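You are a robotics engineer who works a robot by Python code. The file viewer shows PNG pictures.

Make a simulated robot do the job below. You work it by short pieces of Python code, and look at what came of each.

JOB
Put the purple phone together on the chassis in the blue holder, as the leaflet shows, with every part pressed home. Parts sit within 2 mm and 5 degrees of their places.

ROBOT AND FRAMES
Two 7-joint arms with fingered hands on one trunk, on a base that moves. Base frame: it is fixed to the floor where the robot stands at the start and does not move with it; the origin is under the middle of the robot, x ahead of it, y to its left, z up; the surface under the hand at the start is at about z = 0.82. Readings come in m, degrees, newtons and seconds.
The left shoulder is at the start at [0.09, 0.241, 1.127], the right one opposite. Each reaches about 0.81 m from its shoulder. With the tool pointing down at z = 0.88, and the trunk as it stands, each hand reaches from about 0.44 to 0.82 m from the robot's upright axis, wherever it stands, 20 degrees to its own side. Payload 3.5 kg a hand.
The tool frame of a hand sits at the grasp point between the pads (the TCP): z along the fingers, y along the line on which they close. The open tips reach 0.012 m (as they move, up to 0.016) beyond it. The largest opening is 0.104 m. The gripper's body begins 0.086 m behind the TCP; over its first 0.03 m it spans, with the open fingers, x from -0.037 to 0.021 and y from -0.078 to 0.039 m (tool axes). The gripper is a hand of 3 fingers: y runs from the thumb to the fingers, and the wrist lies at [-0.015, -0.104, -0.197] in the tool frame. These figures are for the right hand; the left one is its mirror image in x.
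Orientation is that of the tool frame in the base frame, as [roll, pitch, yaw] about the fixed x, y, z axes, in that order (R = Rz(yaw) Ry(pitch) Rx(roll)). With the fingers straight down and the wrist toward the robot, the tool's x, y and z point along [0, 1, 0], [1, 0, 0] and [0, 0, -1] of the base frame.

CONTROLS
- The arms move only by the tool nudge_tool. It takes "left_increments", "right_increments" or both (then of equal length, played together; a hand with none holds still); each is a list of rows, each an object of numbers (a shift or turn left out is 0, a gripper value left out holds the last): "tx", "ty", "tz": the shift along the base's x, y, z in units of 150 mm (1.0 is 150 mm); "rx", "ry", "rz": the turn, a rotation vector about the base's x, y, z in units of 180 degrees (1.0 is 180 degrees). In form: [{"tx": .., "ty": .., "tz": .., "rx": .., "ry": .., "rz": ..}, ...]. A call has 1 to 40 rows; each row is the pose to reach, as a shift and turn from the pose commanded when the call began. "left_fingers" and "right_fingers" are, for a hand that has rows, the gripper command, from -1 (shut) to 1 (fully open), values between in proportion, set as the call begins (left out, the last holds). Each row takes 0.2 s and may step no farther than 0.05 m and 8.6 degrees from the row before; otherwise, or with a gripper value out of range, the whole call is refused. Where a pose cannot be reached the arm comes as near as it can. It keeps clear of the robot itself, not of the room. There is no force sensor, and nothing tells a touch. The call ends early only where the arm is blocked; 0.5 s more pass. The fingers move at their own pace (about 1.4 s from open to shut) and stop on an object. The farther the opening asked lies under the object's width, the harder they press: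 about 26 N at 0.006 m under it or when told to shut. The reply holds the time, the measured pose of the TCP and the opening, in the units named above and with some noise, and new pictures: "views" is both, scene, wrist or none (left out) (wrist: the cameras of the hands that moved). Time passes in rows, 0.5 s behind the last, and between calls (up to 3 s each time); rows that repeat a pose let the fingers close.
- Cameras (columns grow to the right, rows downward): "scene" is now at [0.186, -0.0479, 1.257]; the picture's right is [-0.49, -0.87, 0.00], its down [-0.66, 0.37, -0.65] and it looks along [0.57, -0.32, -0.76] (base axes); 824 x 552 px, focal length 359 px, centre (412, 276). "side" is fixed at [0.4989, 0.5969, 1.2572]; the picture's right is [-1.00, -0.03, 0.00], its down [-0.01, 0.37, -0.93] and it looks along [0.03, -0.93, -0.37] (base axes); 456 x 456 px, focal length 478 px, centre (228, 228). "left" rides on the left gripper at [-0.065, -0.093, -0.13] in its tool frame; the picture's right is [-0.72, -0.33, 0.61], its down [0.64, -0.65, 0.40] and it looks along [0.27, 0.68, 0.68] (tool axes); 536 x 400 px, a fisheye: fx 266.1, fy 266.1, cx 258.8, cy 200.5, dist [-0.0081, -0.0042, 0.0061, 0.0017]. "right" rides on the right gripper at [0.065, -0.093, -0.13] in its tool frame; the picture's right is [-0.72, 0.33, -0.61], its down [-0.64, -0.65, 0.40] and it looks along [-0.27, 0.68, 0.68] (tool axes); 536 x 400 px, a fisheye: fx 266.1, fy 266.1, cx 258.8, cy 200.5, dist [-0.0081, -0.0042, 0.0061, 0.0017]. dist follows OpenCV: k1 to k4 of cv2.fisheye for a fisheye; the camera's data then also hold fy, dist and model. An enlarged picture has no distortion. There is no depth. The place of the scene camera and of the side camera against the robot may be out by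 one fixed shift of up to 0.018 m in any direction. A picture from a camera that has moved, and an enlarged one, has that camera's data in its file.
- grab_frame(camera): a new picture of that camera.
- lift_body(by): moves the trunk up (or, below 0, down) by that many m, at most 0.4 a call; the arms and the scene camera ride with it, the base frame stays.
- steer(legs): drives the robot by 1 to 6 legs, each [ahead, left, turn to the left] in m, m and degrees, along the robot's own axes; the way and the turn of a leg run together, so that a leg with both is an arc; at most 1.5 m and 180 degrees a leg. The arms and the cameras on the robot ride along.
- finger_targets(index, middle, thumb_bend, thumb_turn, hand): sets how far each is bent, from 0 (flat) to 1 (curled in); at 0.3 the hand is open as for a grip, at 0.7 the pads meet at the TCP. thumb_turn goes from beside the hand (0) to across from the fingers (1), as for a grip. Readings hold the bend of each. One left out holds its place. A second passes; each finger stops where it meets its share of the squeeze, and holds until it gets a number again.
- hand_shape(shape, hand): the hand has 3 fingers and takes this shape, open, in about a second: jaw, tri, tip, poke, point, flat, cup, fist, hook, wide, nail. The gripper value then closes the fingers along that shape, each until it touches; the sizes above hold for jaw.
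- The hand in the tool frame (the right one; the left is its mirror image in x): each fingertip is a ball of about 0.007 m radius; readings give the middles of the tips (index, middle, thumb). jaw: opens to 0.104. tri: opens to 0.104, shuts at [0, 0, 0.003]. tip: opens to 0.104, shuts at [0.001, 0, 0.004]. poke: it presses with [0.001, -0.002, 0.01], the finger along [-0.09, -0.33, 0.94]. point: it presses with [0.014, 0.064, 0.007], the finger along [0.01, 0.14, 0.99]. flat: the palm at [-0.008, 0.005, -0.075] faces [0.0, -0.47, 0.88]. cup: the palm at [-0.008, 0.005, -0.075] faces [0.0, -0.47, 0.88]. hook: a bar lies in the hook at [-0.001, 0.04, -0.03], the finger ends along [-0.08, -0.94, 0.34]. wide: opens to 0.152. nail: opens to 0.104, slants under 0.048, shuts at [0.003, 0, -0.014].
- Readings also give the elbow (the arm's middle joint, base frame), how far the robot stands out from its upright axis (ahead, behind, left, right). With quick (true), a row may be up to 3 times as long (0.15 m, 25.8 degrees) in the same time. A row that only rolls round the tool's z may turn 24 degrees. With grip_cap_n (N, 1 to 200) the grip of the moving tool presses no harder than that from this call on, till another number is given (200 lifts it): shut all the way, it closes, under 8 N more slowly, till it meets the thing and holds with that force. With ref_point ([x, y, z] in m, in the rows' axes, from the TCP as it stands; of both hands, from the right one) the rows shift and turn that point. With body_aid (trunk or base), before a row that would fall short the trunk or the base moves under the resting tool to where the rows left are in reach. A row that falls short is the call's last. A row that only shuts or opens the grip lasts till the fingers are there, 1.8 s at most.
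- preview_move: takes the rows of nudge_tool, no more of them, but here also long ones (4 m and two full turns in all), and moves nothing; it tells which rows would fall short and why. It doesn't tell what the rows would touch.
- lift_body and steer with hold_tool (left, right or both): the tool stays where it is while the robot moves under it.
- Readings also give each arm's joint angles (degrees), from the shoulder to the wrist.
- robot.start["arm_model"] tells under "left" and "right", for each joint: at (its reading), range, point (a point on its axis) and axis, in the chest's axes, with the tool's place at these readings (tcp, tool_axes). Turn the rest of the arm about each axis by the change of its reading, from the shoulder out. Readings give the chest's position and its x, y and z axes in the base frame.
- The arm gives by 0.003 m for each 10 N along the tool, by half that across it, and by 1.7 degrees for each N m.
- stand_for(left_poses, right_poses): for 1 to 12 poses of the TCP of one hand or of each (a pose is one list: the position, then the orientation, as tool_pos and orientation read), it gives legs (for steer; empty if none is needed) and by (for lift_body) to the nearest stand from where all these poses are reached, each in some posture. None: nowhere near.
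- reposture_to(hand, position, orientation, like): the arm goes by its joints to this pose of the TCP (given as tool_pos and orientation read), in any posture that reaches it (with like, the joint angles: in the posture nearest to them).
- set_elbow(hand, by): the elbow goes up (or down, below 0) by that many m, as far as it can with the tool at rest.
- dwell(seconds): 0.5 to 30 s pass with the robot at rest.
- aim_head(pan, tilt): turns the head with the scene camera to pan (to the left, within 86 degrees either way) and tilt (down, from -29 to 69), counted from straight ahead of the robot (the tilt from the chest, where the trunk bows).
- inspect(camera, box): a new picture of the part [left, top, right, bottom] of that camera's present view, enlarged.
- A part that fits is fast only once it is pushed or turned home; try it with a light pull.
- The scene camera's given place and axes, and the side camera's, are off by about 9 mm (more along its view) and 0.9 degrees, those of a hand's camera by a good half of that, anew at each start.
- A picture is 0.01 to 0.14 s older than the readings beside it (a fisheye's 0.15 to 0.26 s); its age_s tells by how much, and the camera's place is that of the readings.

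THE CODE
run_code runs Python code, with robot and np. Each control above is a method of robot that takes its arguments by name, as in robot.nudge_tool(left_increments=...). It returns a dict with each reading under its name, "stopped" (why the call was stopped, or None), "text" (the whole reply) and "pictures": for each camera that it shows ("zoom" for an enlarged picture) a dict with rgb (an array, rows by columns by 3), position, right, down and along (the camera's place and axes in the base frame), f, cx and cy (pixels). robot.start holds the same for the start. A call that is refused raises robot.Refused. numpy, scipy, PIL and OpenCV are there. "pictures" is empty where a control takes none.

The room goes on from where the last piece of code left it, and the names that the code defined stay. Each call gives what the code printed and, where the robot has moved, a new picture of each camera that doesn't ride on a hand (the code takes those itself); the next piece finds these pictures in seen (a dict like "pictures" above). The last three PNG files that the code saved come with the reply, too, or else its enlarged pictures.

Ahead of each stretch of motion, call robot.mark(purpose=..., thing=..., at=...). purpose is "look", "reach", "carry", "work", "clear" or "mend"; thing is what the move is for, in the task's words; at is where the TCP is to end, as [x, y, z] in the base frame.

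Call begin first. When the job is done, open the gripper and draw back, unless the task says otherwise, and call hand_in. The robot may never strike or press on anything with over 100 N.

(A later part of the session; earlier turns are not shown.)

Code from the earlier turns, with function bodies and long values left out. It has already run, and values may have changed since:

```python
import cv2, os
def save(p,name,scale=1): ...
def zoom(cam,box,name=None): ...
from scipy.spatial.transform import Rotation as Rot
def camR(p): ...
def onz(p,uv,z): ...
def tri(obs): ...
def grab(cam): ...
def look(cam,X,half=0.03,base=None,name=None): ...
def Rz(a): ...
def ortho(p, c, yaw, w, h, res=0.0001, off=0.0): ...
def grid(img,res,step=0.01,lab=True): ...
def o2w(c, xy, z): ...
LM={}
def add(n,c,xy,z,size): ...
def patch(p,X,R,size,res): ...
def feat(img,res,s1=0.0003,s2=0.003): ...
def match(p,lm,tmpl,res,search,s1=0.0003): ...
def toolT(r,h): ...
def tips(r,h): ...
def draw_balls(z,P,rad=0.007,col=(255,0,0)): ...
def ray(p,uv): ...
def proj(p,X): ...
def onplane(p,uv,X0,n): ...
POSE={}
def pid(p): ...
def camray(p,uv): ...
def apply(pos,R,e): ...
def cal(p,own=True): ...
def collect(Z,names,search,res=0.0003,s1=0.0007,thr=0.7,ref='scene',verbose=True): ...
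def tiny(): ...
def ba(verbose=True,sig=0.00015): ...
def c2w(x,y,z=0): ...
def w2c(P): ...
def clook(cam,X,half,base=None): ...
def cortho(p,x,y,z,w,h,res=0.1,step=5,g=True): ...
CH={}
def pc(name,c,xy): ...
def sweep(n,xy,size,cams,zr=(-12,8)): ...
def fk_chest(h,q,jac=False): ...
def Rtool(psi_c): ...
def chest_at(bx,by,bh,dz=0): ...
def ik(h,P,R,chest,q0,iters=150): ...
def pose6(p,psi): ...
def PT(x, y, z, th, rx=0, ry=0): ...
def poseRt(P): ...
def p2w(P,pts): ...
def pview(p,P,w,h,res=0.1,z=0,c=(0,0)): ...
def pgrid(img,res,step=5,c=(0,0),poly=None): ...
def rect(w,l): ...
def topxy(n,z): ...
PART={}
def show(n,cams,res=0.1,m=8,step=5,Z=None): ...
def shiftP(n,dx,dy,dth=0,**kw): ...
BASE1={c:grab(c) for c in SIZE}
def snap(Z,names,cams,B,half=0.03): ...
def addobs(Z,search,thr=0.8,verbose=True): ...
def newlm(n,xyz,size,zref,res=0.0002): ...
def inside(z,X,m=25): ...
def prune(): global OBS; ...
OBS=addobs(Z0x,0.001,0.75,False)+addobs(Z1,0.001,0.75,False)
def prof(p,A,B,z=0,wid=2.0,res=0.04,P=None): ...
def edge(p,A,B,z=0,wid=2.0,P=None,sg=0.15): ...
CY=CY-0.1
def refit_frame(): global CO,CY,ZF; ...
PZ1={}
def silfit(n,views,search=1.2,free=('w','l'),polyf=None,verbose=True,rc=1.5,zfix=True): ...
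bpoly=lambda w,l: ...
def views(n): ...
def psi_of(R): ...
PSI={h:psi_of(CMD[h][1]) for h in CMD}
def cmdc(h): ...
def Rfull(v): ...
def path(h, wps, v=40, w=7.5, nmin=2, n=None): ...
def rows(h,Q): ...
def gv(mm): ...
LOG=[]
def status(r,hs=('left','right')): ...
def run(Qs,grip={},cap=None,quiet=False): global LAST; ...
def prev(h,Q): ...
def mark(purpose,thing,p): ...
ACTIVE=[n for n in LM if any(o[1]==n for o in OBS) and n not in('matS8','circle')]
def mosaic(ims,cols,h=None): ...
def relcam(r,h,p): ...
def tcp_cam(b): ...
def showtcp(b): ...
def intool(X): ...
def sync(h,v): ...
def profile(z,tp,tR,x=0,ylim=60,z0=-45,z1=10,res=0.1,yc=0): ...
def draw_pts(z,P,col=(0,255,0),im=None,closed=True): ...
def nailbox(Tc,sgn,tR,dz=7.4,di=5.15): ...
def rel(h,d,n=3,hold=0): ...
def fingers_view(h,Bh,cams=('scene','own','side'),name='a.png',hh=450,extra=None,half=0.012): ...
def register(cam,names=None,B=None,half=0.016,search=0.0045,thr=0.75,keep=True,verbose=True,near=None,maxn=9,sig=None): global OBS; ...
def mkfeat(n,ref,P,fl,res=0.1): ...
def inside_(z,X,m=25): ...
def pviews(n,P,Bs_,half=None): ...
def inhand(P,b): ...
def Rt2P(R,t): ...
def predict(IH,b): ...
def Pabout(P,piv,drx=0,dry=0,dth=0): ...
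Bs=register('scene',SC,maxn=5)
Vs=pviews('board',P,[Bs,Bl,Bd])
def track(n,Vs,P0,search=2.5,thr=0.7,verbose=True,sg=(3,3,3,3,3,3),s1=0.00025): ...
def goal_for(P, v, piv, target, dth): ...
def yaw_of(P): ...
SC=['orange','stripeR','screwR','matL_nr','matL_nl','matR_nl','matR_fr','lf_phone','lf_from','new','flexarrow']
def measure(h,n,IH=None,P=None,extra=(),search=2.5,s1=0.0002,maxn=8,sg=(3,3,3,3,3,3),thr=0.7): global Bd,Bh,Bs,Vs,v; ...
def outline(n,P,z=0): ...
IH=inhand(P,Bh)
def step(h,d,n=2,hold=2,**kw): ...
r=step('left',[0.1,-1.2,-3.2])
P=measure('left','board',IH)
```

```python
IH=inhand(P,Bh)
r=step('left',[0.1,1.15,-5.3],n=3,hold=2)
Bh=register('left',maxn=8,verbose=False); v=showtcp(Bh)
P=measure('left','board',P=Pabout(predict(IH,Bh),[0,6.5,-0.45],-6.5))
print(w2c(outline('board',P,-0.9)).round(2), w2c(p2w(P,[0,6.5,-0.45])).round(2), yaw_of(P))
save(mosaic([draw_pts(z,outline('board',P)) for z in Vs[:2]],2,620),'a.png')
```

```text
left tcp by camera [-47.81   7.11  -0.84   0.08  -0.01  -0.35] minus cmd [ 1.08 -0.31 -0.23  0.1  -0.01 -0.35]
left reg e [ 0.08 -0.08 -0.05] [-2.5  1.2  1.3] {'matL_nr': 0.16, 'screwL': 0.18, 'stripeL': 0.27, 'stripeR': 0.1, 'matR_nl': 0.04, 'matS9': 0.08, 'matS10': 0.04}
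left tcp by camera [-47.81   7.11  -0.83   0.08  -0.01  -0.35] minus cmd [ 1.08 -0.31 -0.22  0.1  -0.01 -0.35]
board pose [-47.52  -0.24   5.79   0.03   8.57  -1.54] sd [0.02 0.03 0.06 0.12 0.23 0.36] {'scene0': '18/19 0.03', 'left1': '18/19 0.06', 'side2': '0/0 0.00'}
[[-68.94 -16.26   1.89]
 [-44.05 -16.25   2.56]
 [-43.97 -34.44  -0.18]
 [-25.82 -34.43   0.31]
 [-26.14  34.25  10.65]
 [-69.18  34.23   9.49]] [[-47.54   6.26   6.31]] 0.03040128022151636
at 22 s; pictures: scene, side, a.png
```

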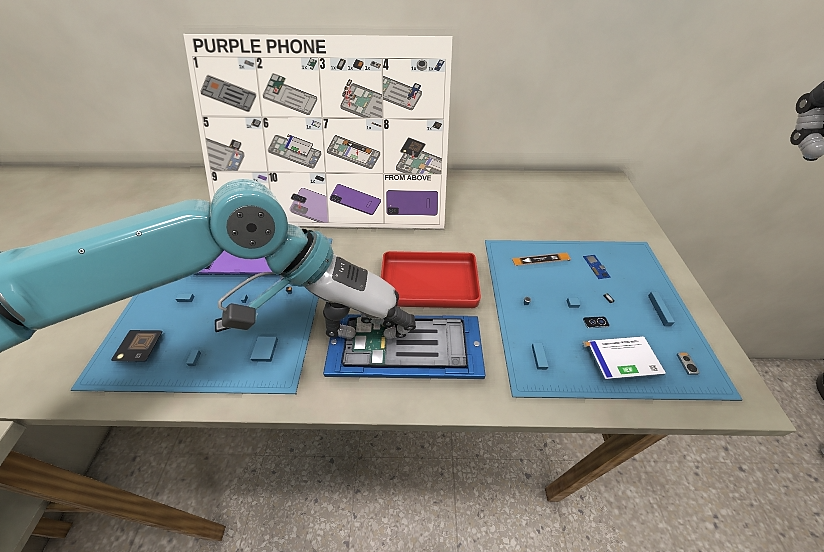

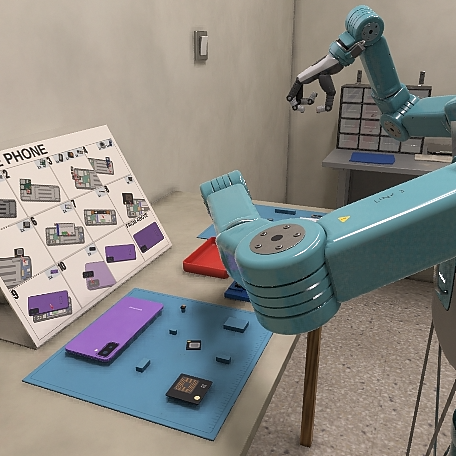

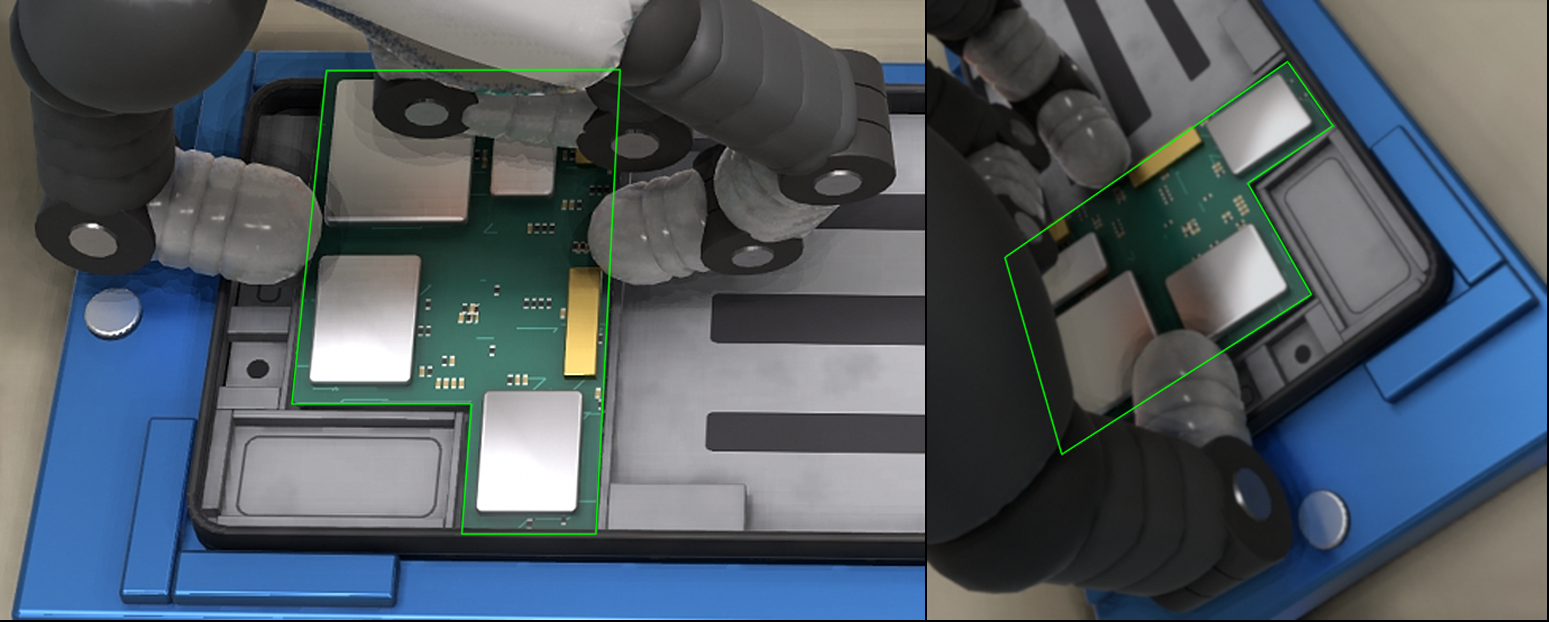

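```python
r=step('left',[0,0,0],n=1,hold=1,grip={'left':45}); status(r,['left'])
P=measure('left','board',P=PT(-47.7,0.2,0.95,0))
print(w2c(outline('board',P,-0.9)).round(2), yaw_of(P))
save(mosaic([draw_pts(z,outline('board',P)) for z in Vs[:2]],2,620),'a.png')
```

```text
left tcp [-48.7   7.4  -1.7] psi 0.0 cmd [-48.9   7.4  -0.6  -0.    0.    0. ] w 44.1 tips [[-1.1, 29.7, -13.1], [9.1, -3.9, -48.0], [-1.4, -29.3, -14.9]] bend [0.62, 0.93, 0.4, 1.0] q [77.0, 38.0, -77.0, 101.0, 92.0, -60.0, -35.0]
t 23.2 stopped None chest [0.0872, -0.1287, 1.1315]
left reg e [ 0.06 -0.08 -0.04] [-2.5  1.1  1.3] {'matL_nr': 0.13, 'screwL': 0.12, 'stripeL': 0.15, 'stripeR': 0.14, 'matR_nl': 0.03, 'matS9': 0.07, 'matS10': 0.04}
left tcp by camera [-47.94   7.17  -0.73   0.1    0.05  -0.33] minus cmd [ 0.95 -0.25 -0.12  0.11  0.05 -0.33]
board pose [-47.92  -0.03   0.83  -0.1   -0.05  -0.08] sd [0.02 0.03 0.05 0.09 0.13 0.26] {'scene0': '22/22 0.02', 'left1': '19/20 0.05', 'side2': '0/0 0.00'}
[[-69.47 -16.33  -0.09]
 [-44.57 -16.37  -0.05]
 [-44.6  -34.77  -0.04]
 [-26.45 -34.8   -0.01]
 [-26.33  34.66  -0.07]
 [-69.39  34.73  -0.13]] -0.0960186356858325
at 23 s; pictures: scene, side, a.png
```

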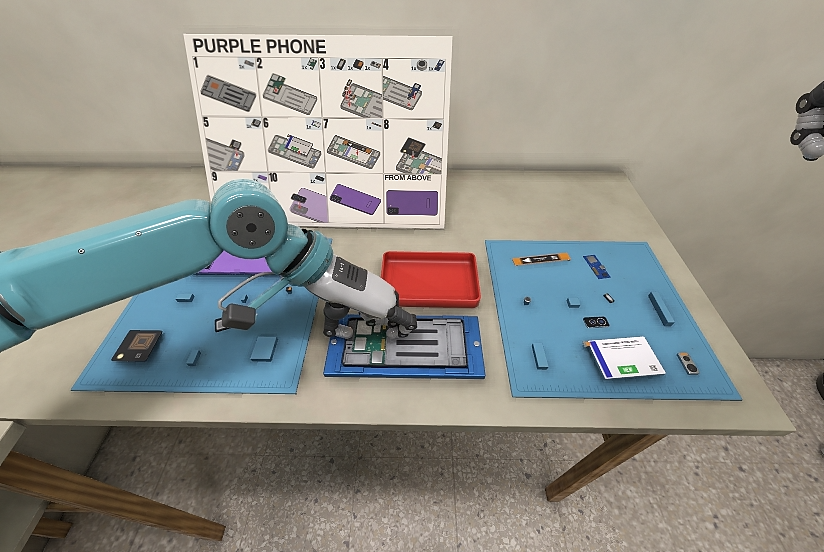

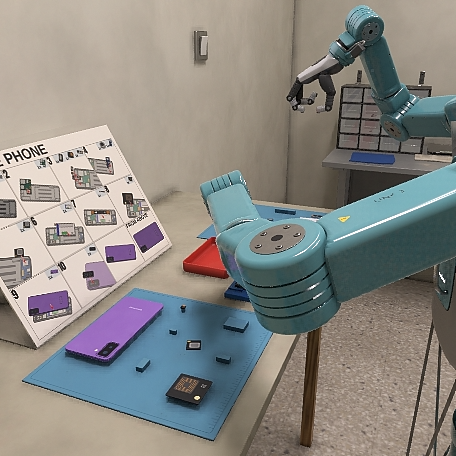

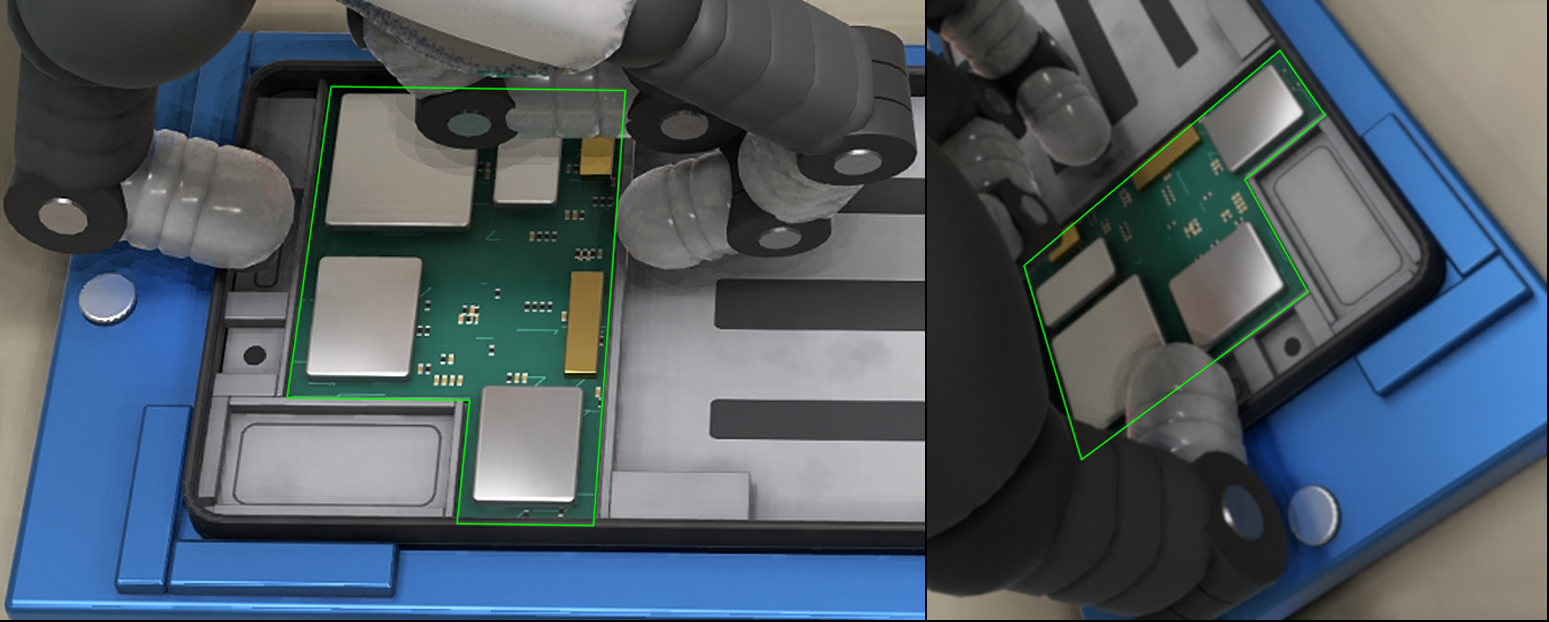

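```python
c=cmdc('left'); c[:3]+=[0.55,-0.3,-0.3]; c[3]+=0.08; sync('left',c)
ACTIVE.remove('orange'); SC.remove('orange')
mark('work','main board',[-43,4,6])
r=run({'left':path('left',[[-46,6,18],[-43,4,27]],v=20)},quiet=True)
r=robot.hand_shape(shape='poke',hand='left'); LAST=r; status(r,['left'])
Q=np.r_[path('left',[[-43,4,12]],n=3),[[-43,4,z,PSI['left'],0,0] for z in (9.5,7.5,6,6,6)]]
r=run({'left':Q})
P=measure('left','board',P=PT(-47.9,0,0.85,0))
tp,tR=tcp_cam(Bh); T=tp+np.array(LAST['left_fingertips'])@tR.T; print(w2c(T).round(1))
save(mosaic([draw_balls(z,T[:1]) for z in Vs[:2]],2,620),'a.png')
```

```text
left tcp [-41.7   5.7  25.4] psi 0.0 cmd [-43.    4.   27.    0.1   0.    0. ] w 0.1 tips [[-0.4, 4.1, 4.4], [9.8, -2.4, -41.4], [-11.9, 1.1, -37.2]] bend [0.69, 0.9, 1.0, 0.92] q [81.0, 38.0, -77.0, 103.0, 93.0, -61.0, -32.0]
t 25.7 stopped None chest [0.0873, -0.1287, 1.1312]
left tcp [-39.1   2.7  12.3] psi 359.8 cmd [-43.    4.    6.    0.1   0.    0. ] w 0.1 tips [[-2.7, -1.2, 1.7], [9.5, -3.7, -46.9], [-5.5, -2.5, -40.8]] bend [0.72, 0.93, 1.0, 1.0] q [80.0, 37.0, -78.0, 102.0, 92.0, -60.0, -33.0]
t 27.9 stopped None chest [0.0858, -0.1274, 1.1322]
left reg e [ 0.02  0.   -0.01] [ 0.2 -0.2 -0.6] {'matL_nr': 0.09, 'screwL': 0.14, 'dot': 0.33, 'stripeR': 0.12, 'screwR': 0.29, 'matR_nl': 0.04, 'matS9': 0.05, 'matS10': 0.01, 'new': 0.06}
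left tcp by camera [-40.53   3.44  13.53 359.88   0.35  -0.47] minus cmd [ 2.47 -0.56  7.53 -0.18  0.35 -0.47]
board pose [-47.87  -0.15   0.89  -0.12  -0.06  -0.11] sd [0.05 0.04 0.1  0.24 0.41 0.56] {'scene0': '13/13 0.04', 'left1': '11/13 0.06', 'side2': '0/0 0.00'}
[[-41.7   0.8  11.8]
 [-44.6  12.7  60.5]
 [-43.4  -2.3  54.3]]
at 28 s; pictures: scene, side, a.png
```

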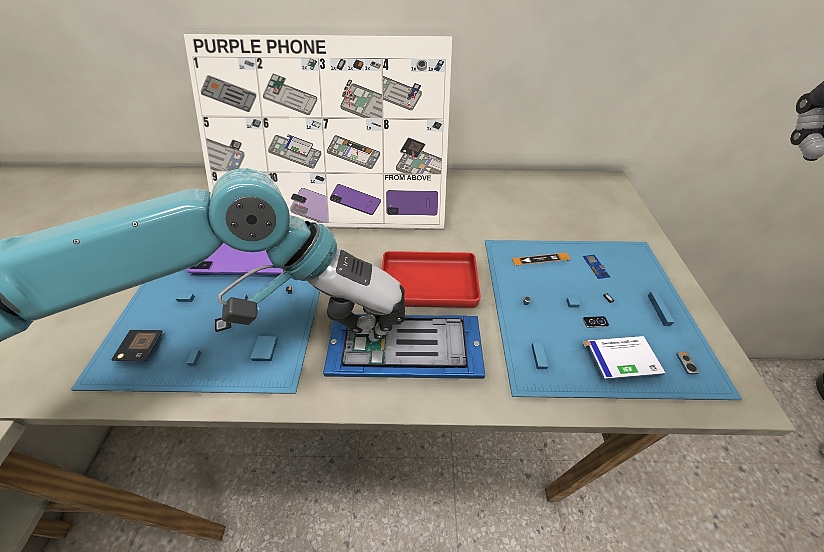

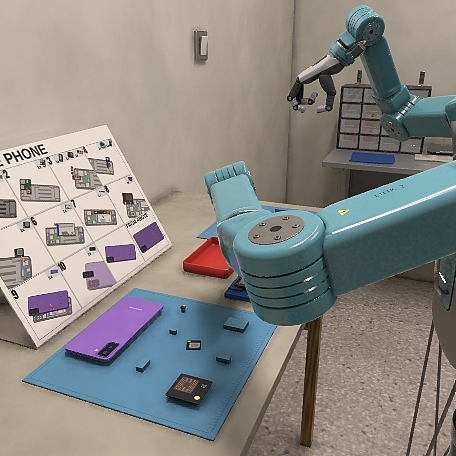

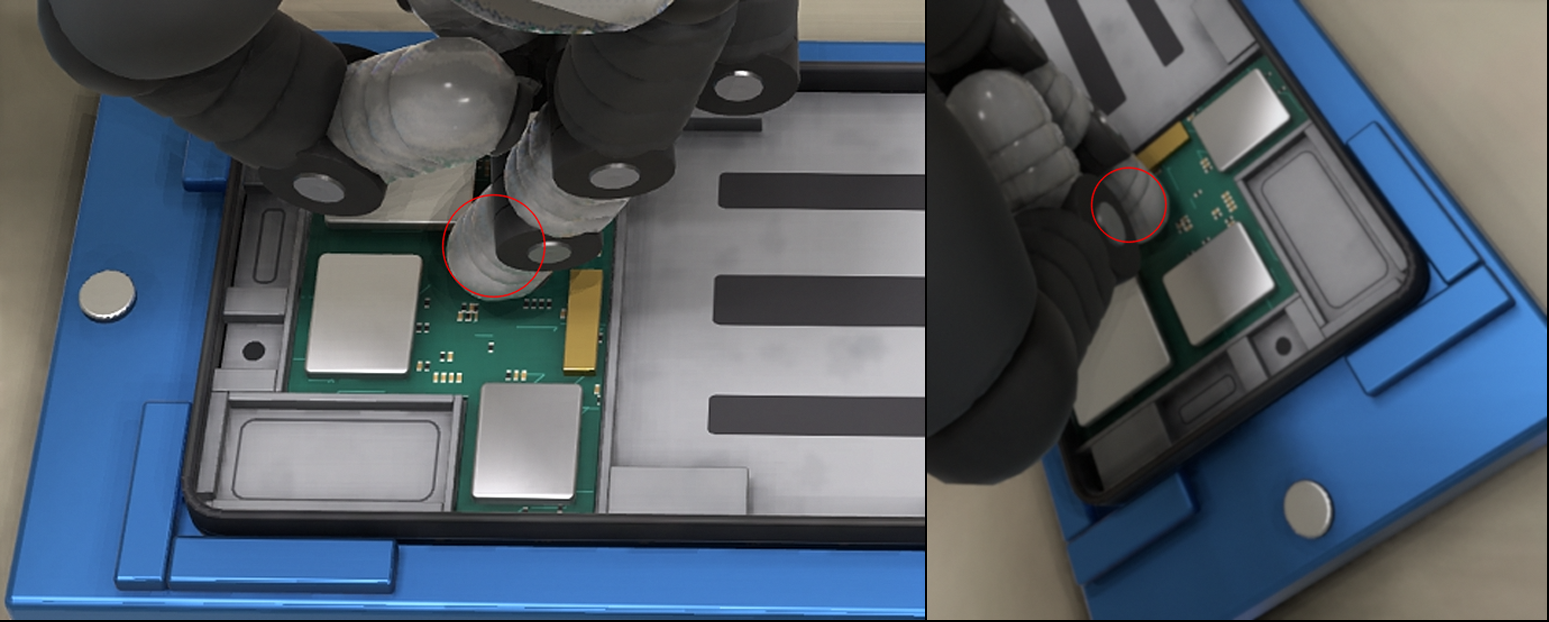

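```python
ps=PSI['left']
mark('work','main board',[-46,7,11.5])
Q=np.array([[-43,4,9,ps,0,0],[-43,4,11.2,ps,0,0],[-44.5,5.5,11.2,ps,0,0],[-46,7,11.2,ps,0,0],[-46,7,11.2,ps,0,0]])
r=run({'left':Q})
P=measure('left','board',P=PT(-47.9,0,0.85,0))
tp,tR=tcp_cam(Bh); T=tp+np.array(LAST['left_fingertips'])@tR.T; print(w2c(T[0]).round(1))
save(mosaic([draw_balls(clook(b['cam'],T[0]-[0,0,.004],0.012,b),T[:1]) for b in (Bs,Bh)],2,450),'a.png')
```

```text
left tcp [-46.8   7.1   9.2] psi 0.0 cmd [-46.    7.   11.2   0.1   0.    0. ] w 0.1 tips [[-4.4, -7.8, -1.6], [9.5, -3.7, -46.9], [-5.5, -2.5, -40.8]] bend [0.74, 0.93, 1.0, 1.0] q [80.0, 37.0, -78.0, 102.0, 92.0, -60.0, -34.0]
t 29.4 stopped None chest [0.0872, -0.1272, 1.1311]
left reg e [ 0.02 -0.08  0.18] [-1.2 -2.2 -0.1] {'matL_nr': 0.22, 'screwL': 0.19, 'dot': 0.22, 'stripeL': 0.18, 'stripeR': 0.27, 'screwR': 0.1, 'matR_nl': 0.21}
left tcp by camera [-45.62   7.49  11.97 360.     0.39  -0.02] minus cmd [ 0.38  0.49  0.77 -0.07  0.39 -0.02]
board pose [-48.45   0.04   1.4   -0.12   0.04   0.16] sd [0.02 0.03 0.07 0.12 0.18 0.34] {'scene0': '17/17 0.02', 'left1': '14/15 0.06', 'side2': '0/0 0.00'}
[-53.4   3.1  13.5]
at 29 s; pictures: scene, side, a.png
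```

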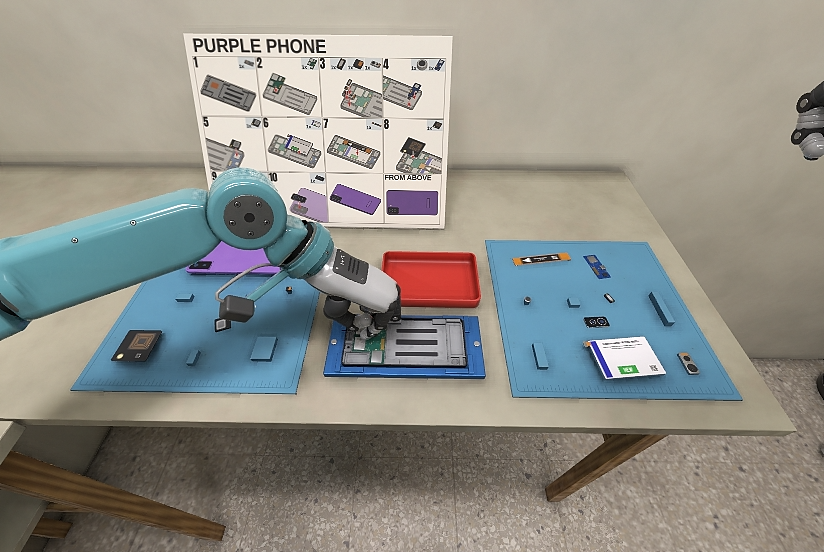

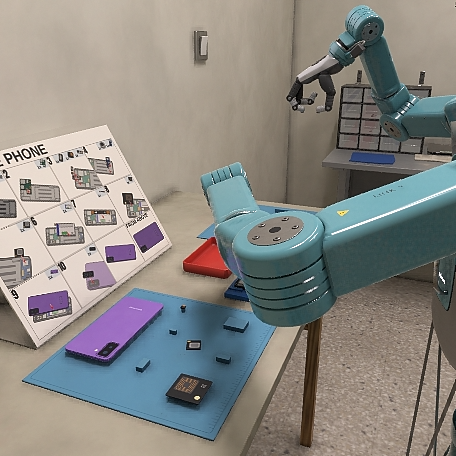

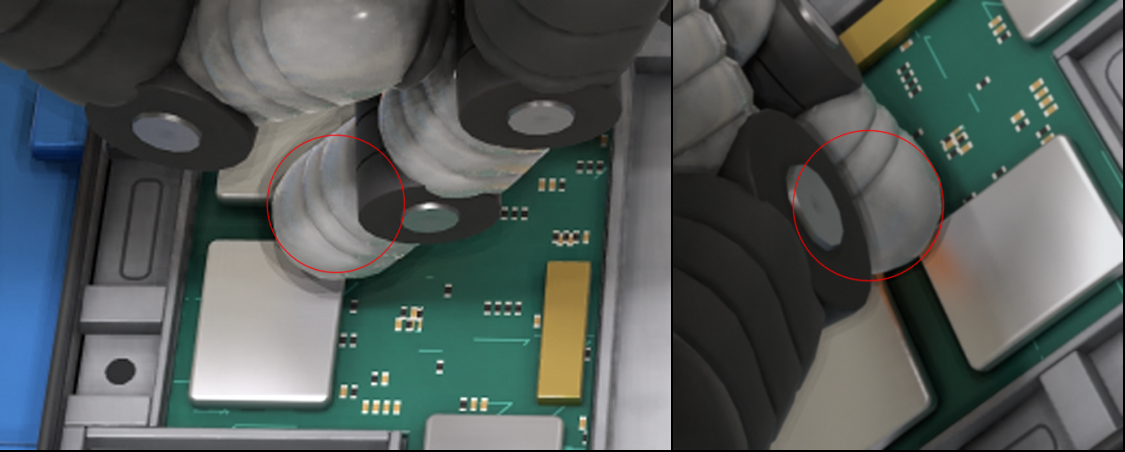

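```python
for n in ('stripeL','stripeR','dot'): ACTIVE.remove(n)
SC.remove('stripeR')
OBS=[o for o in OBS if not (o[0] in (pid(Bh),pid(Bs)))]
PART['chassis']=dict(P=PT(0,0,0,0),w=162,l=74,t=1)
ref={k:cal(CH['scene1',k]) for k in ('top','mid','bot')}
F=[]
for k,fl in (('top',[(-75.2,-8.9,0,4.5),(-75.2,12.5,0,5),(-75.2,3.7,0,4.5),(-50,-21,0,4),(-73.5,-21,0,4),(-50,-29.5,0,3.5),(-73.5,-29.5,0,3.5)]),('mid',[(-12,0,0,11),(-12,18,0,9),(-12,-18,0,9)]),('bot',[(44,0,0,11),(44,18,0,9),(44,-18,0,9),(62,27,0,5),(76,27,0,4),(62,-17,0,5),(76,-17,0,4),(65.8,-26.5,0,6)])):
    mkfeat('chassis',ref[k],PT(0,0,0,0),fl); F+=PART['chassis']['F']
PART['chassis']['F']=F
Bs=register('scene',SC,maxn=7); Bh=register('left',maxn=8); v=showtcp(Bh)
def chassis_pose(Bs_,P0=None):
    Vc=[clook(b['cam'],c2w(x,0,0),0.042,b) for b in Bs_ for x in (-48,48)]
    P,ob=track('chassis',Vc,PART['chassis']['P'] if P0 is None else P0,search=2,sg=(2,2,0.03,1,0.02,0.02),thr=0.8); PART['chassis']['P']=P; return P
PC=chassis_pose([Bs,Bh])
Vs=pviews('board',P,[Bs,Bh]); P,ob=track('board',Vs,P,s1=0.0002)
addobs({(n,'scene'):look('scene',LM[n]['X'],0.016,cal(Bs)) for n in ('screwL','screwR')},0.002); tiny()
```

```text
scene reg e [ 0.  0. -0.] [ 1.4 -1.1  1.1] {'matR_nl': 0.03, 'matL_nr': 0.03, 'screwR': 0.06, 'new': 0.02, 'flexarrow': 0.02, 'matL_nl': 0.0, 'lf_from': 0.01}
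left NOT registered ['matL_nr', 'screwL']
left tcp by camera [-47.53   7.78  10.05   0.1    0.21  -0.01] minus cmd [-1.53  0.78 -1.15  0.03  0.21 -0.01]
chassis pose [-0.46  0.32 -0.01  0.08 -0.    0.  ] sd [0.02 0.03 0.03 0.02 0.02 0.02] {'scene0': '10/10 0.03', 'scene1': '11/11 0.02', 'left2': '0/0 0.00', 'left3': '0/0 0.00'}
board pose [-48.49   0.21   1.15  -0.11  -0.04  -0.01] sd [0.17 0.83 1.38 0.2  0.51 0.56] {'scene0': '17/17 0.02', 'left1': '0/0 0.00'}
screwL/scene 0.96(-0.01 0.00); screwR/scene 0.99(-0.01 0.07);
at 29 s; pictures: t.png
```

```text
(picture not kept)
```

```python
def ch2c(x,y,z=0): return w2c(p2w(PART['chassis']['P'],[x,y,z])[0])
def tool2c(psi,x,y): return Rz(psi)[:2,:2]@np.array([y,x])   # tool x,y -> chassis-frame offset
PF=PART['fcam']['P']; print(PF)
mark('clear','main board',[-46,7,32])
r=run({'left':path('left',[[-48,9,32]],n=3)},quiet=True)
r=robot.hand_shape(shape='nail',hand='left')
g=PF[:2]-tool2c(0,-3,0)
mark('reach','front camera',[g[0],g[1],-7])
Q=path('left',[[g[0]+25,g[1]-15,24,0],[g[0],g[1],2,0]],v=30); Q=np.r_[Q,Q[-1:],Q[-1:]]
r=run({'left':Q},{'left':10},cap=200)
tiny()
```

```text
[-179.8326   89.9739    1.4038   -0.1103    0.        0.    ]
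left tcp [-179.7   93.5    1.7] psi 0.0 cmd [-179.8   93.     2.     0.     0.     0. ] w 9.5 tips [[-4.2, 12.2, -12.9], [9.0, -4.2, -46.8], [-3.6, -13.4, -14.9]] bend [0.74, 0.93, 0.5, 1.0] q [79.0, 41.0, -71.0, 74.0, 106.0, -72.0, -66.0]
t 33.9 stopped None chest [0.0871, -0.1272, 1.1315]
at 34 s; pictures: scene, side, t.png
```

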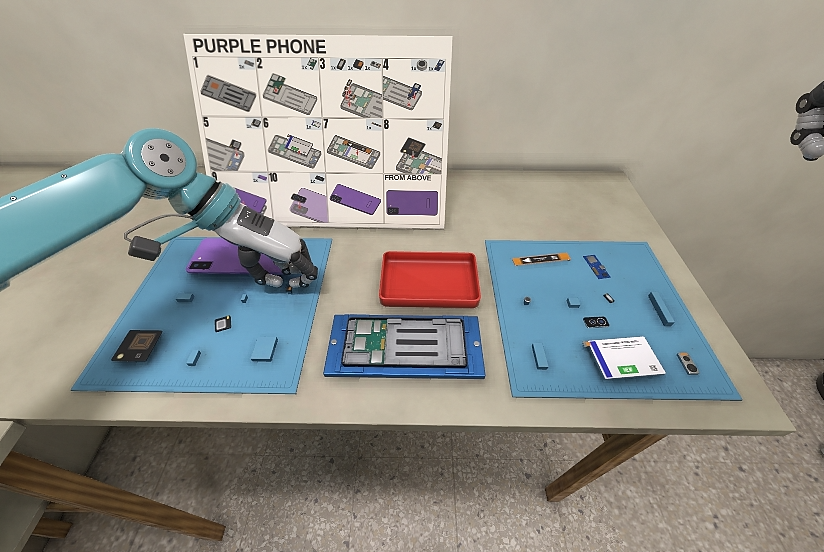

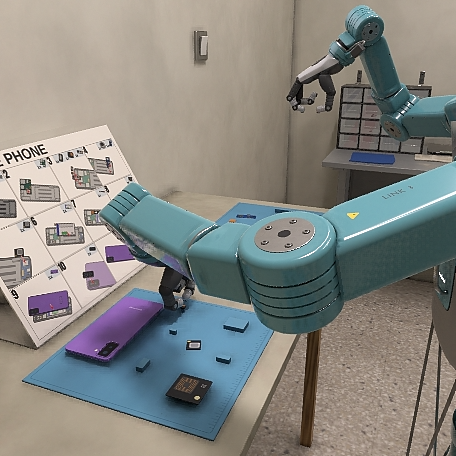

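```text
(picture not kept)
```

```python
def addlm(n,P,f):
    R,t=poseRt(P); LM[n]=dict(X=p2w(P,f['p'])[0],size=f['size'],R=R,res=f['res'],t=f['t']); 
    if n not in ACTIVE: ACTIVE.append(n)
# more landmarks: the mats' tick marks and printed border, and the parts that still lie there
zs=cal(BASE1['scene'])
Bs=register('scene',SC,maxn=6)
def mapl(n,xyz,size,b,res=0.00015):
    X=c2w(*xyz); z=clook(b['cam'],X,0.014,b); LM[n]=dict(X=X,size=size,R=Rz(CY),res=res); LM[n]['t']=patch(z,X,Rz(CY),size,res)
    if n not in ACTIVE: ACTIVE.append(n)
ZM=float(np.mean([w2c(LM[n]['X'])[2] for n in ('matL_nr','matL_fr','matR_nl','matR_fl')])); print(ZM)
for x in (-180,-215,-250,180,215,250,300,350): mapl('tick%d'%x,(x,-55.5 if x<0 else -56.5,ZM),0.011,Bs)
Bh=register('left',maxn=9); v=showtcp(Bh); Bd=grab('side')
fingers_view('left',Bh,half=0.013)
```

```text
scene reg e [ 0.02 -0.    0.  ] [ 1.5 -0.9  0.9] {'matR_nl': 0.03, 'matL_nr': 0.05, 'screwR': 0.07, 'new': 0.02, 'flexarrow': 0.01, 'matL_nl': 0.02}
-9.143738569777959
left reg e [ 0.1   0.05 -0.08] [-1.4 -1.3  0.5] {'spk': 0.13, 'matS1': 0.04, 'matS4': 0.05, 'matS0': 0.09, 'tick-215': 0.08, 'matS5': 0.15, 'tick-180': 0.04, 'matL_nr': 0.04, 'screwL': 0.13, 'matS9': 0.04}
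left tcp by camera [-180.52   94.06    1.39    0.      0.05   -0.05] minus cmd [-0.69  1.09 -0.61  0.    0.05 -0.05]
index [-168.3   89.8   14.3] thumb [-193.9   90.4   16.3]
at 34 s; pictures: a.png
```

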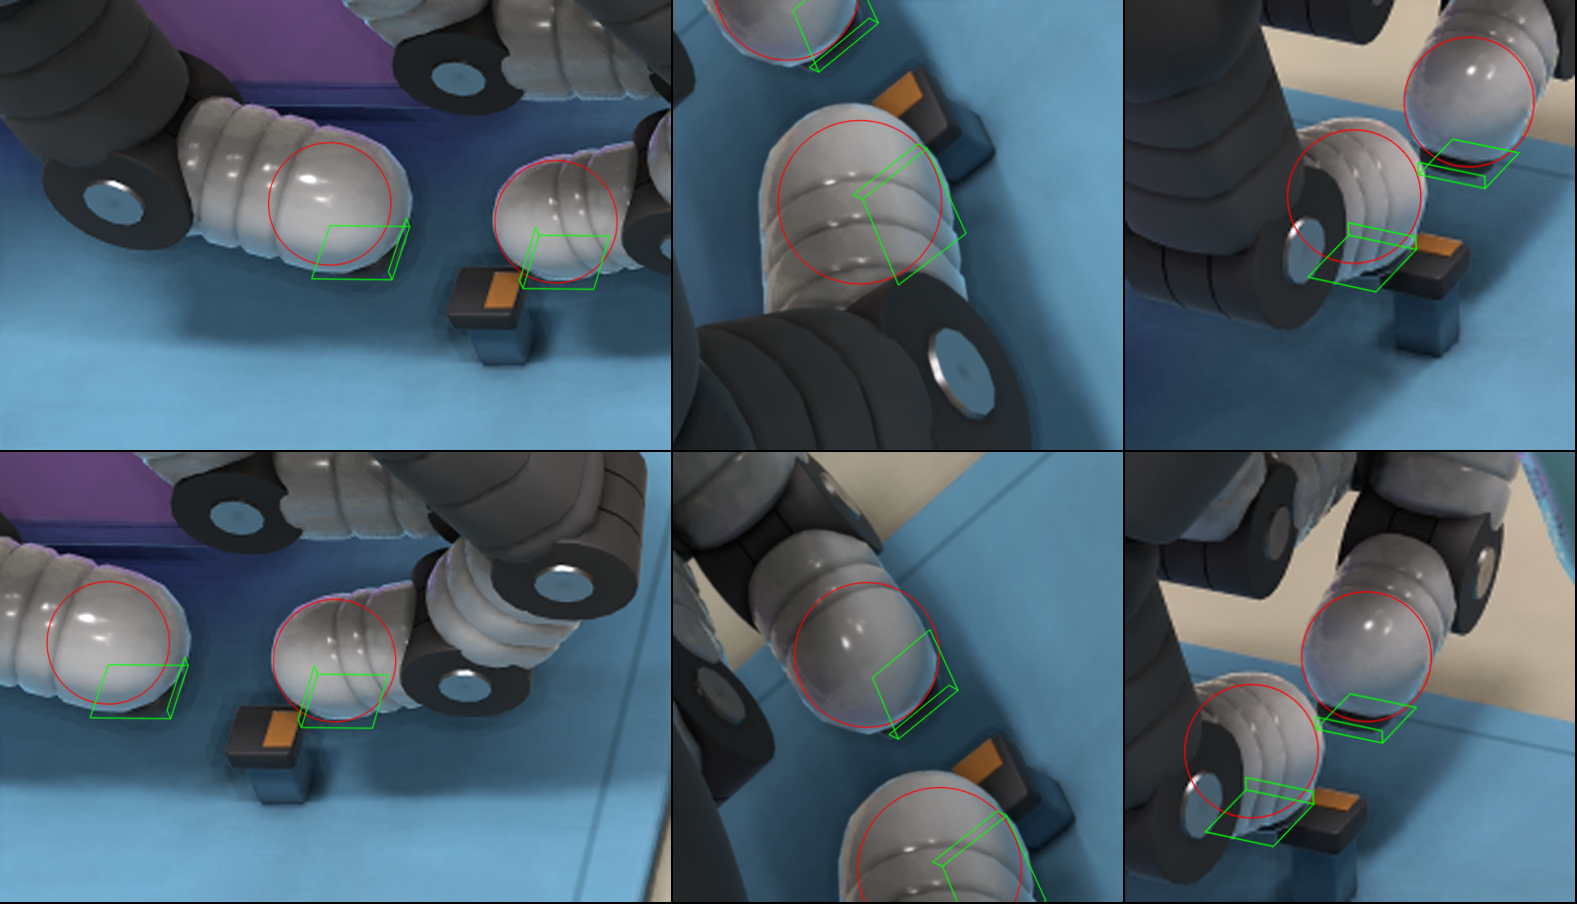

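```python
ERR={'left':[v[:3]-cmdc('left')[:3]],'right':[]}
def goto(h,p,n=3,hold=2,**kw):
    Q=path(h,[p],n=n); return run({h:np.r_[Q,np.repeat(Q[-1:],hold,0)]},quiet=True,**kw)
def hand(h,maxn=8):
    global Bh,Bs,Bd,v
    Bh=register(h,maxn=maxn); v=showtcp(Bh); Bs=register('scene',SC,maxn=5,verbose=False); Bd=grab('side'); ERR[h].append(v[:3]-cmdc(h)[:3]); return v
r=goto('left',[-180.0,93.9,-6.9])
hand('left'); fingers_view('left',Bh,half=0.012,hh=400)
```

```text
left reg e [ 0.14 -0.   -0.02] [-1.3 -0.7 -1.1] {'spk': 0.13, 'matS1': 0.02, 'matS4': 0.07, 'matS0': 0.06, 'tick-215': 0.08, 'matS5': 0.12, 'tick-180': 0.05, 'matL_nr': 0.05, 'screwL': 0.12}
left tcp by camera [-180.22   94.33   -6.87  359.98    0.14   -0.03] minus cmd [-0.22  0.43  0.03 -0.02  0.14 -0.03]
index [-168.    90.1    6. ] thumb [-193.6   90.7    8. ]
at 35 s; pictures: scene, side, a.png
```

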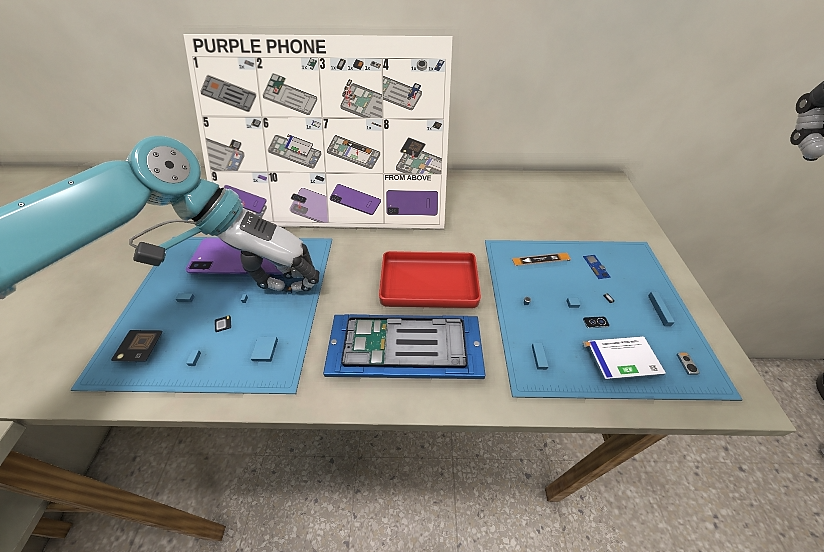

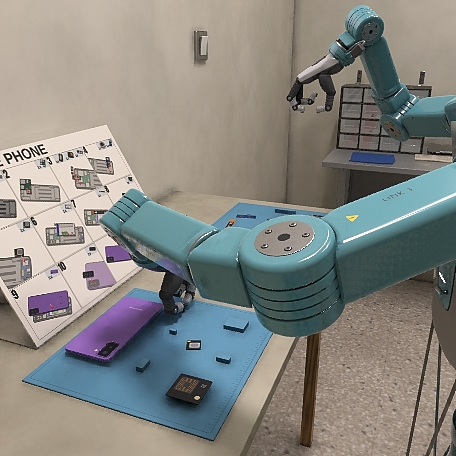

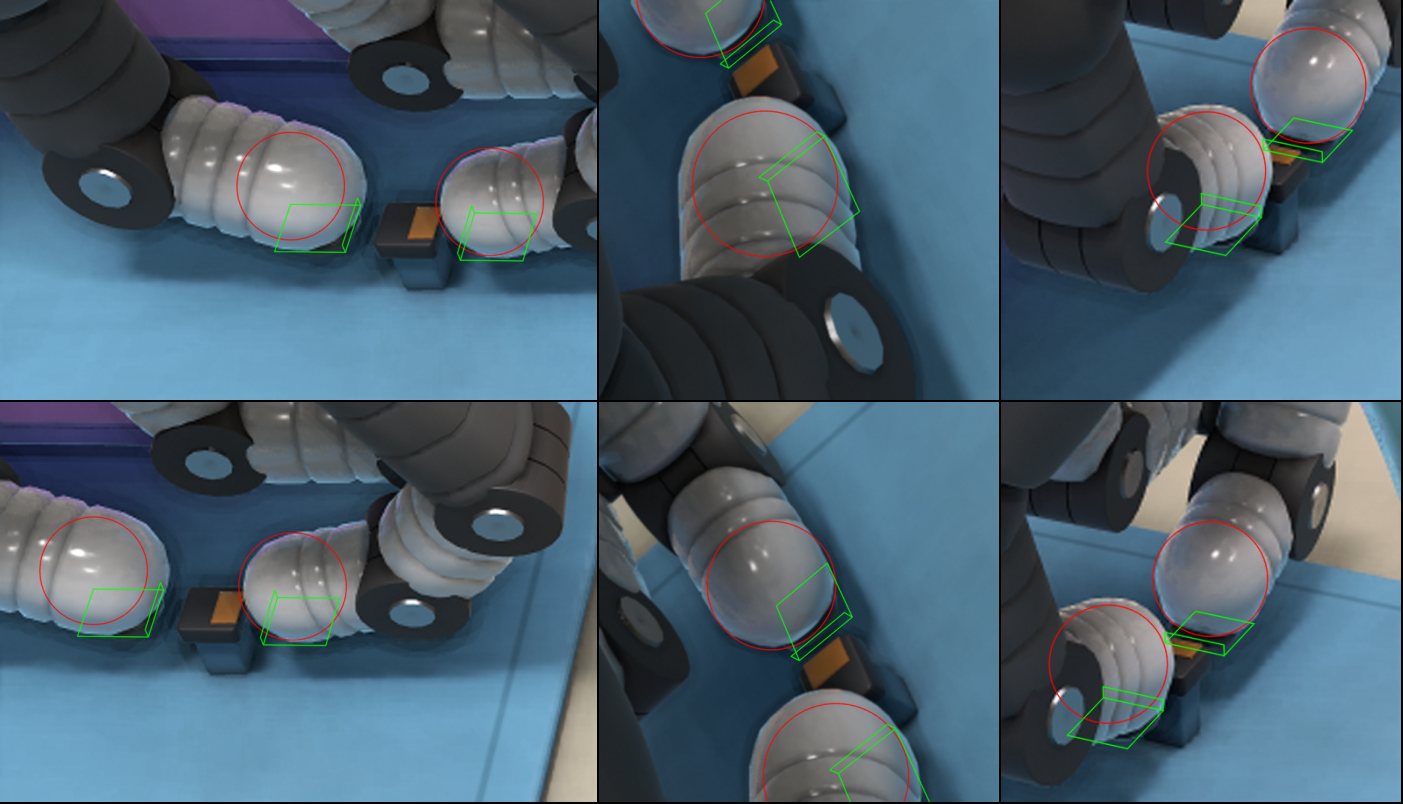

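```python
def wire(z,n,P,col=(0,255,0),im=None):
    q=PART[n]; a=outline(n,P,0); b=outline(n,P,-q['t']); im=draw_pts(z,a,col,im); draw_pts(z,b,(255,0,255),im); return im
def big(z,X,half,px=450):
    # resample a zoom picture about X, to px pixels
    u=proj(z,X)[0]; d=(np.array(X)-z['position'])@camR(z)[2]; s=px/(2*half*z['f']/d)
    M=np.array([[s,0,px/2-0.5-s*u[0]],[0,s,px/2-0.5-s*u[1]]]); q=dict(z); q['rgb']=cv2.warpAffine(z['rgb'],M,(px,px),flags=cv2.INTER_CUBIC)
    q['f']=z['f']*s; q['cx']=(z['cx']-0.5)*s+M[0,2]+0.5; q['cy']=(z['cy']-0.5)*s+M[1,2]+0.5; return q
PART['fcam'].update(w=7.5,l=7.4)
Vs=pviews('fcam',PF,[Bs,Bh],0.008)
mkfeat('fcam',cal(PZ1['fcam','scene']),PF,[(0,0,0,6.4),(0.6,1.9,0,3),(0.6,-1.9,0,3),(1.5,-1.5,0,3.8),(1.5,1.5,0,3.8)],res=0.06)
P,ob=track('fcam',Vs,PF,search=1,sg=(1,1,1,1,1,1))
im0=[wire(big(z,c2w(*P[:3]),0.009,400),'fcam',P) for z in Vs]
mark('reach','front camera',cmdc('left'))
r=step('left',[0,0,0],n=1,hold=3,grip={'left':0},cap=4); status(r,['left'])
P=measure('left','fcam',P=P,search=1.5,sg=(2,2,1,3,3,3))
save(mosaic(im0+[wire(big(z,c2w(*P[:3]),0.009,400),'fcam',P) for z in Vs],5),'a.png')
```

```text
fcam pose [-179.63   89.57    1.78    0.03    0.46    0.01] sd [0.04 0.05 0.07 0.81 0.88 0.98] {'scene0': '5/5 0.05', 'left1': '2/3 0.06'}
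left tcp [-181.3   93.    -8.5] psi 0.0 cmd [-180.    93.9   -6.9    0.     0.     0. ] w 2.9 tips [[-4.3, 6.8, -12.5], [9.6, -4.3, -54.0], [-2.7, -10.4, -14.7]] bend [0.75, 0.98, 0.5, 1.0] q [78.0, 41.0, -71.0, 74.0, 106.0, -71.0, -67.0]
t 36.3 stopped None chest [0.087, -0.1272, 1.1315]
left reg e [ 0.15  0.01 -0.05] [-1.  -0.3 -0.4] {'spk': 0.11, 'matS1': 0.03, 'matS4': 0.07, 'matS0': 0.05, 'tick-215': 0.06, 'matS5': 0.15, 'tick-180': 0.03, 'matL_nr': 0.06, 'screwL': 0.12}
left tcp by camera [-180.16   94.18   -7.57  360.      0.09   -0.02] minus cmd [-0.16  0.28 -0.67 -0.    0.09 -0.02]
no match
at 36 s; pictures: scene, side, a.png
```

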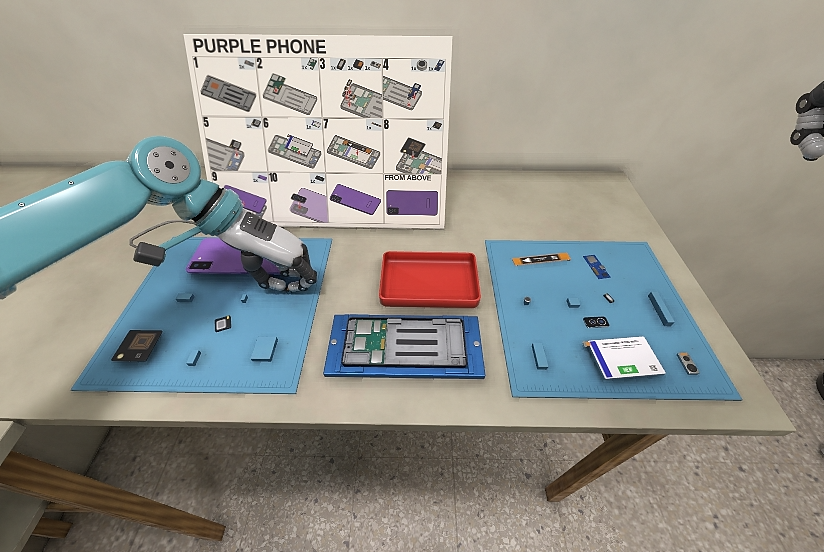

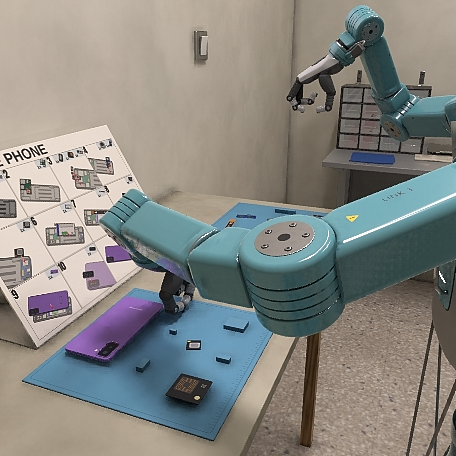

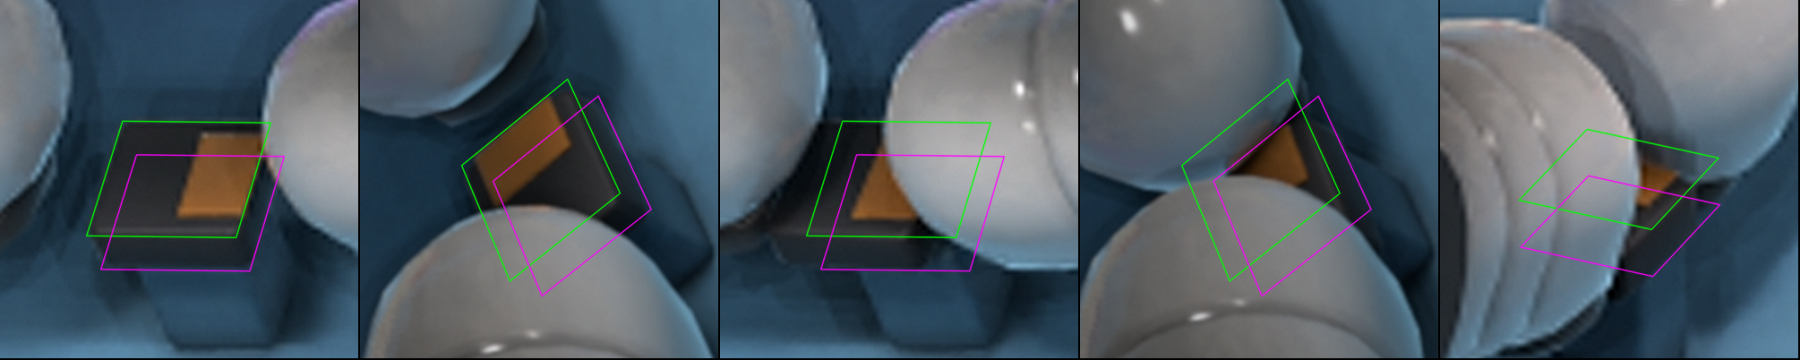

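```python
P=PT(-181.9,89.7,1.6,0); IH=inhand(P,Bh); V0=[big(z,c2w(*P[:3]),0.007,450) for z in Vs]; Bh0=Bh
tgt=ch2c(-75.2,-8.85); print(tgt)
G=goal_for(P,v,[0,0,-2.7],[tgt[0],tgt[1],7.5],0.08); print(G)
c=cmdc('left')
mark('carry','front camera',G)
Q=path('left',[[c[0],c[1],c[2]+9],[c[0]+12,c[1]-12,c[2]+20],[G[0]-12,G[1]+10,G[2]+11],G],v=25); Q=np.r_[Q,Q[-1:],Q[-1:]]
r=run({'left':Q})
hand('left'); P=predict(IH,Bh); print(P.round(2))
Vs=pviews('fcam',P,[Bs,Bh],0.008); V1=[big(z,c2w(*P[:3]),0.007,450) for z in Vs]
save(mosaic([wire(z,'fcam',PT(-181.9,89.7,1.6,0)) for z in V0[:2]]+[wire(z,'fcam',P) for z in V1],4)[:, :1800],'a.png')
```

```text
[-75.6471  -8.6388  -0.0045]
[-73.9102  -4.1611   1.0276 360.0787]
Traceback (most recent call last):
  File "code61", line 8, in <module>
    r=run({'left':Q})
  File "code28", line 45, in run
    r=robot.nudge_tool(**kw); LAST=r
Refused: the rows must be a list of 1 to 40 entries
at 36 s; pictures: none, as the robot has not moved
```

```python
def showtcp(b):
    p,R=tcp_cam(b); h=b['cam']; tl=Rot.from_matrix(Rz(-CY)@R@Rtool(psi_of(R)).T@Rz(CY)).as_rotvec(degrees=True)[:2]
    v=np.r_[w2c(p),PSI[h]+(psi_of(R)-PSI[h]+180)%360-180,tl]; d=v-cmdc(h); print(h,'tcp by camera',v.round(2),'minus cmd',d.round(2)); return v
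v=showtcp(Bh)
G=goal_for(P,v,[0,0,-2.7],[tgt[0],tgt[1],7.5],0.08); print(G)
Q=path('left',[[c[0],c[1],c[2]+9],[c[0]+12,c[1]-12,c[2]+20],[G[0]-12,G[1]+10,G[2]+11],G],v=25); Q=np.r_[Q,Q[-1:],Q[-1:]]; print(Q[:,:4].round(1))
r=run({'left':Q})
hand('left'); P=predict(IH,Bh); print(P.round(2))
Vs=pviews('fcam',P,[Bs,Bh],0.008); V1=[big(z,c2w(*P[:3]),0.007,440) for z in Vs]
save(mosaic([wire(z,'fcam',PT(-181.9,89.7,1.6,0)) for z in V0[:2]]+[wire(z,'fcam',P) for z in V1],4),'a.png')
```

```text
left tcp by camera [-180.16   94.18   -7.57   -0.      0.09   -0.02] minus cmd [-0.16  0.28 -0.67 -0.    0.09 -0.02]
[-73.9102  -4.1611   1.0276   0.0787]
[[-180.    93.9   -1.1    0. ]
 [-173.    86.9   11.4    0. ]
 [-156.6   70.9   13.1    0. ]
 [-139.8   55.    13.     0. ]
 [-122.9   39.2   12.8    0. ]
 [-105.9   23.6   12.6    0. ]
 [ -88.6    8.2   12.1    0. ]
 [ -77.    -1.6    5.2    0. ]
 [ -73.9   -4.2    1.     0.1]
 [ -73.9   -4.2    1.     0.1]
 [ -73.9   -4.2    1.     0.1]]
left tcp [-72.5  -3.6   1.1] psi 359.9 cmd [-73.9  -4.2   1.    0.1   0.    0. ] w 2.8 tips [[-4.3, 6.8, -12.5], [8.1, -4.4, -54.3], [-2.7, -10.4, -14.7]] bend [0.75, 0.98, 0.5, 1.0] q [77.0, 43.0, -77.0, 105.0, 92.0, -60.0, -36.0]
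t 38.8 stopped None chest [0.0872, -0.1272, 1.1313]
left reg e [ 0.02 -0.01 -0.05] [-1.   0.5 -0.6] {'matL_nr': 0.04, 'tick-180': 0.03, 'matR_nl': 0.11, 'matS9': 0.11, 'tick180': 0.16, 'tick215': 0.12, 'matS10': 0.12, 'tick250': 0.13, 'new': 0.11}
left tcp by camera [-74.15  -4.36   1.12  -0.     0.19   0.01] minus cmd [-0.24 -0.2   0.09 -0.08  0.19  0.01]
[-75.89  -8.86  10.29   0.     0.1    0.03]
at 39 s; pictures: scene, side, a.png
```

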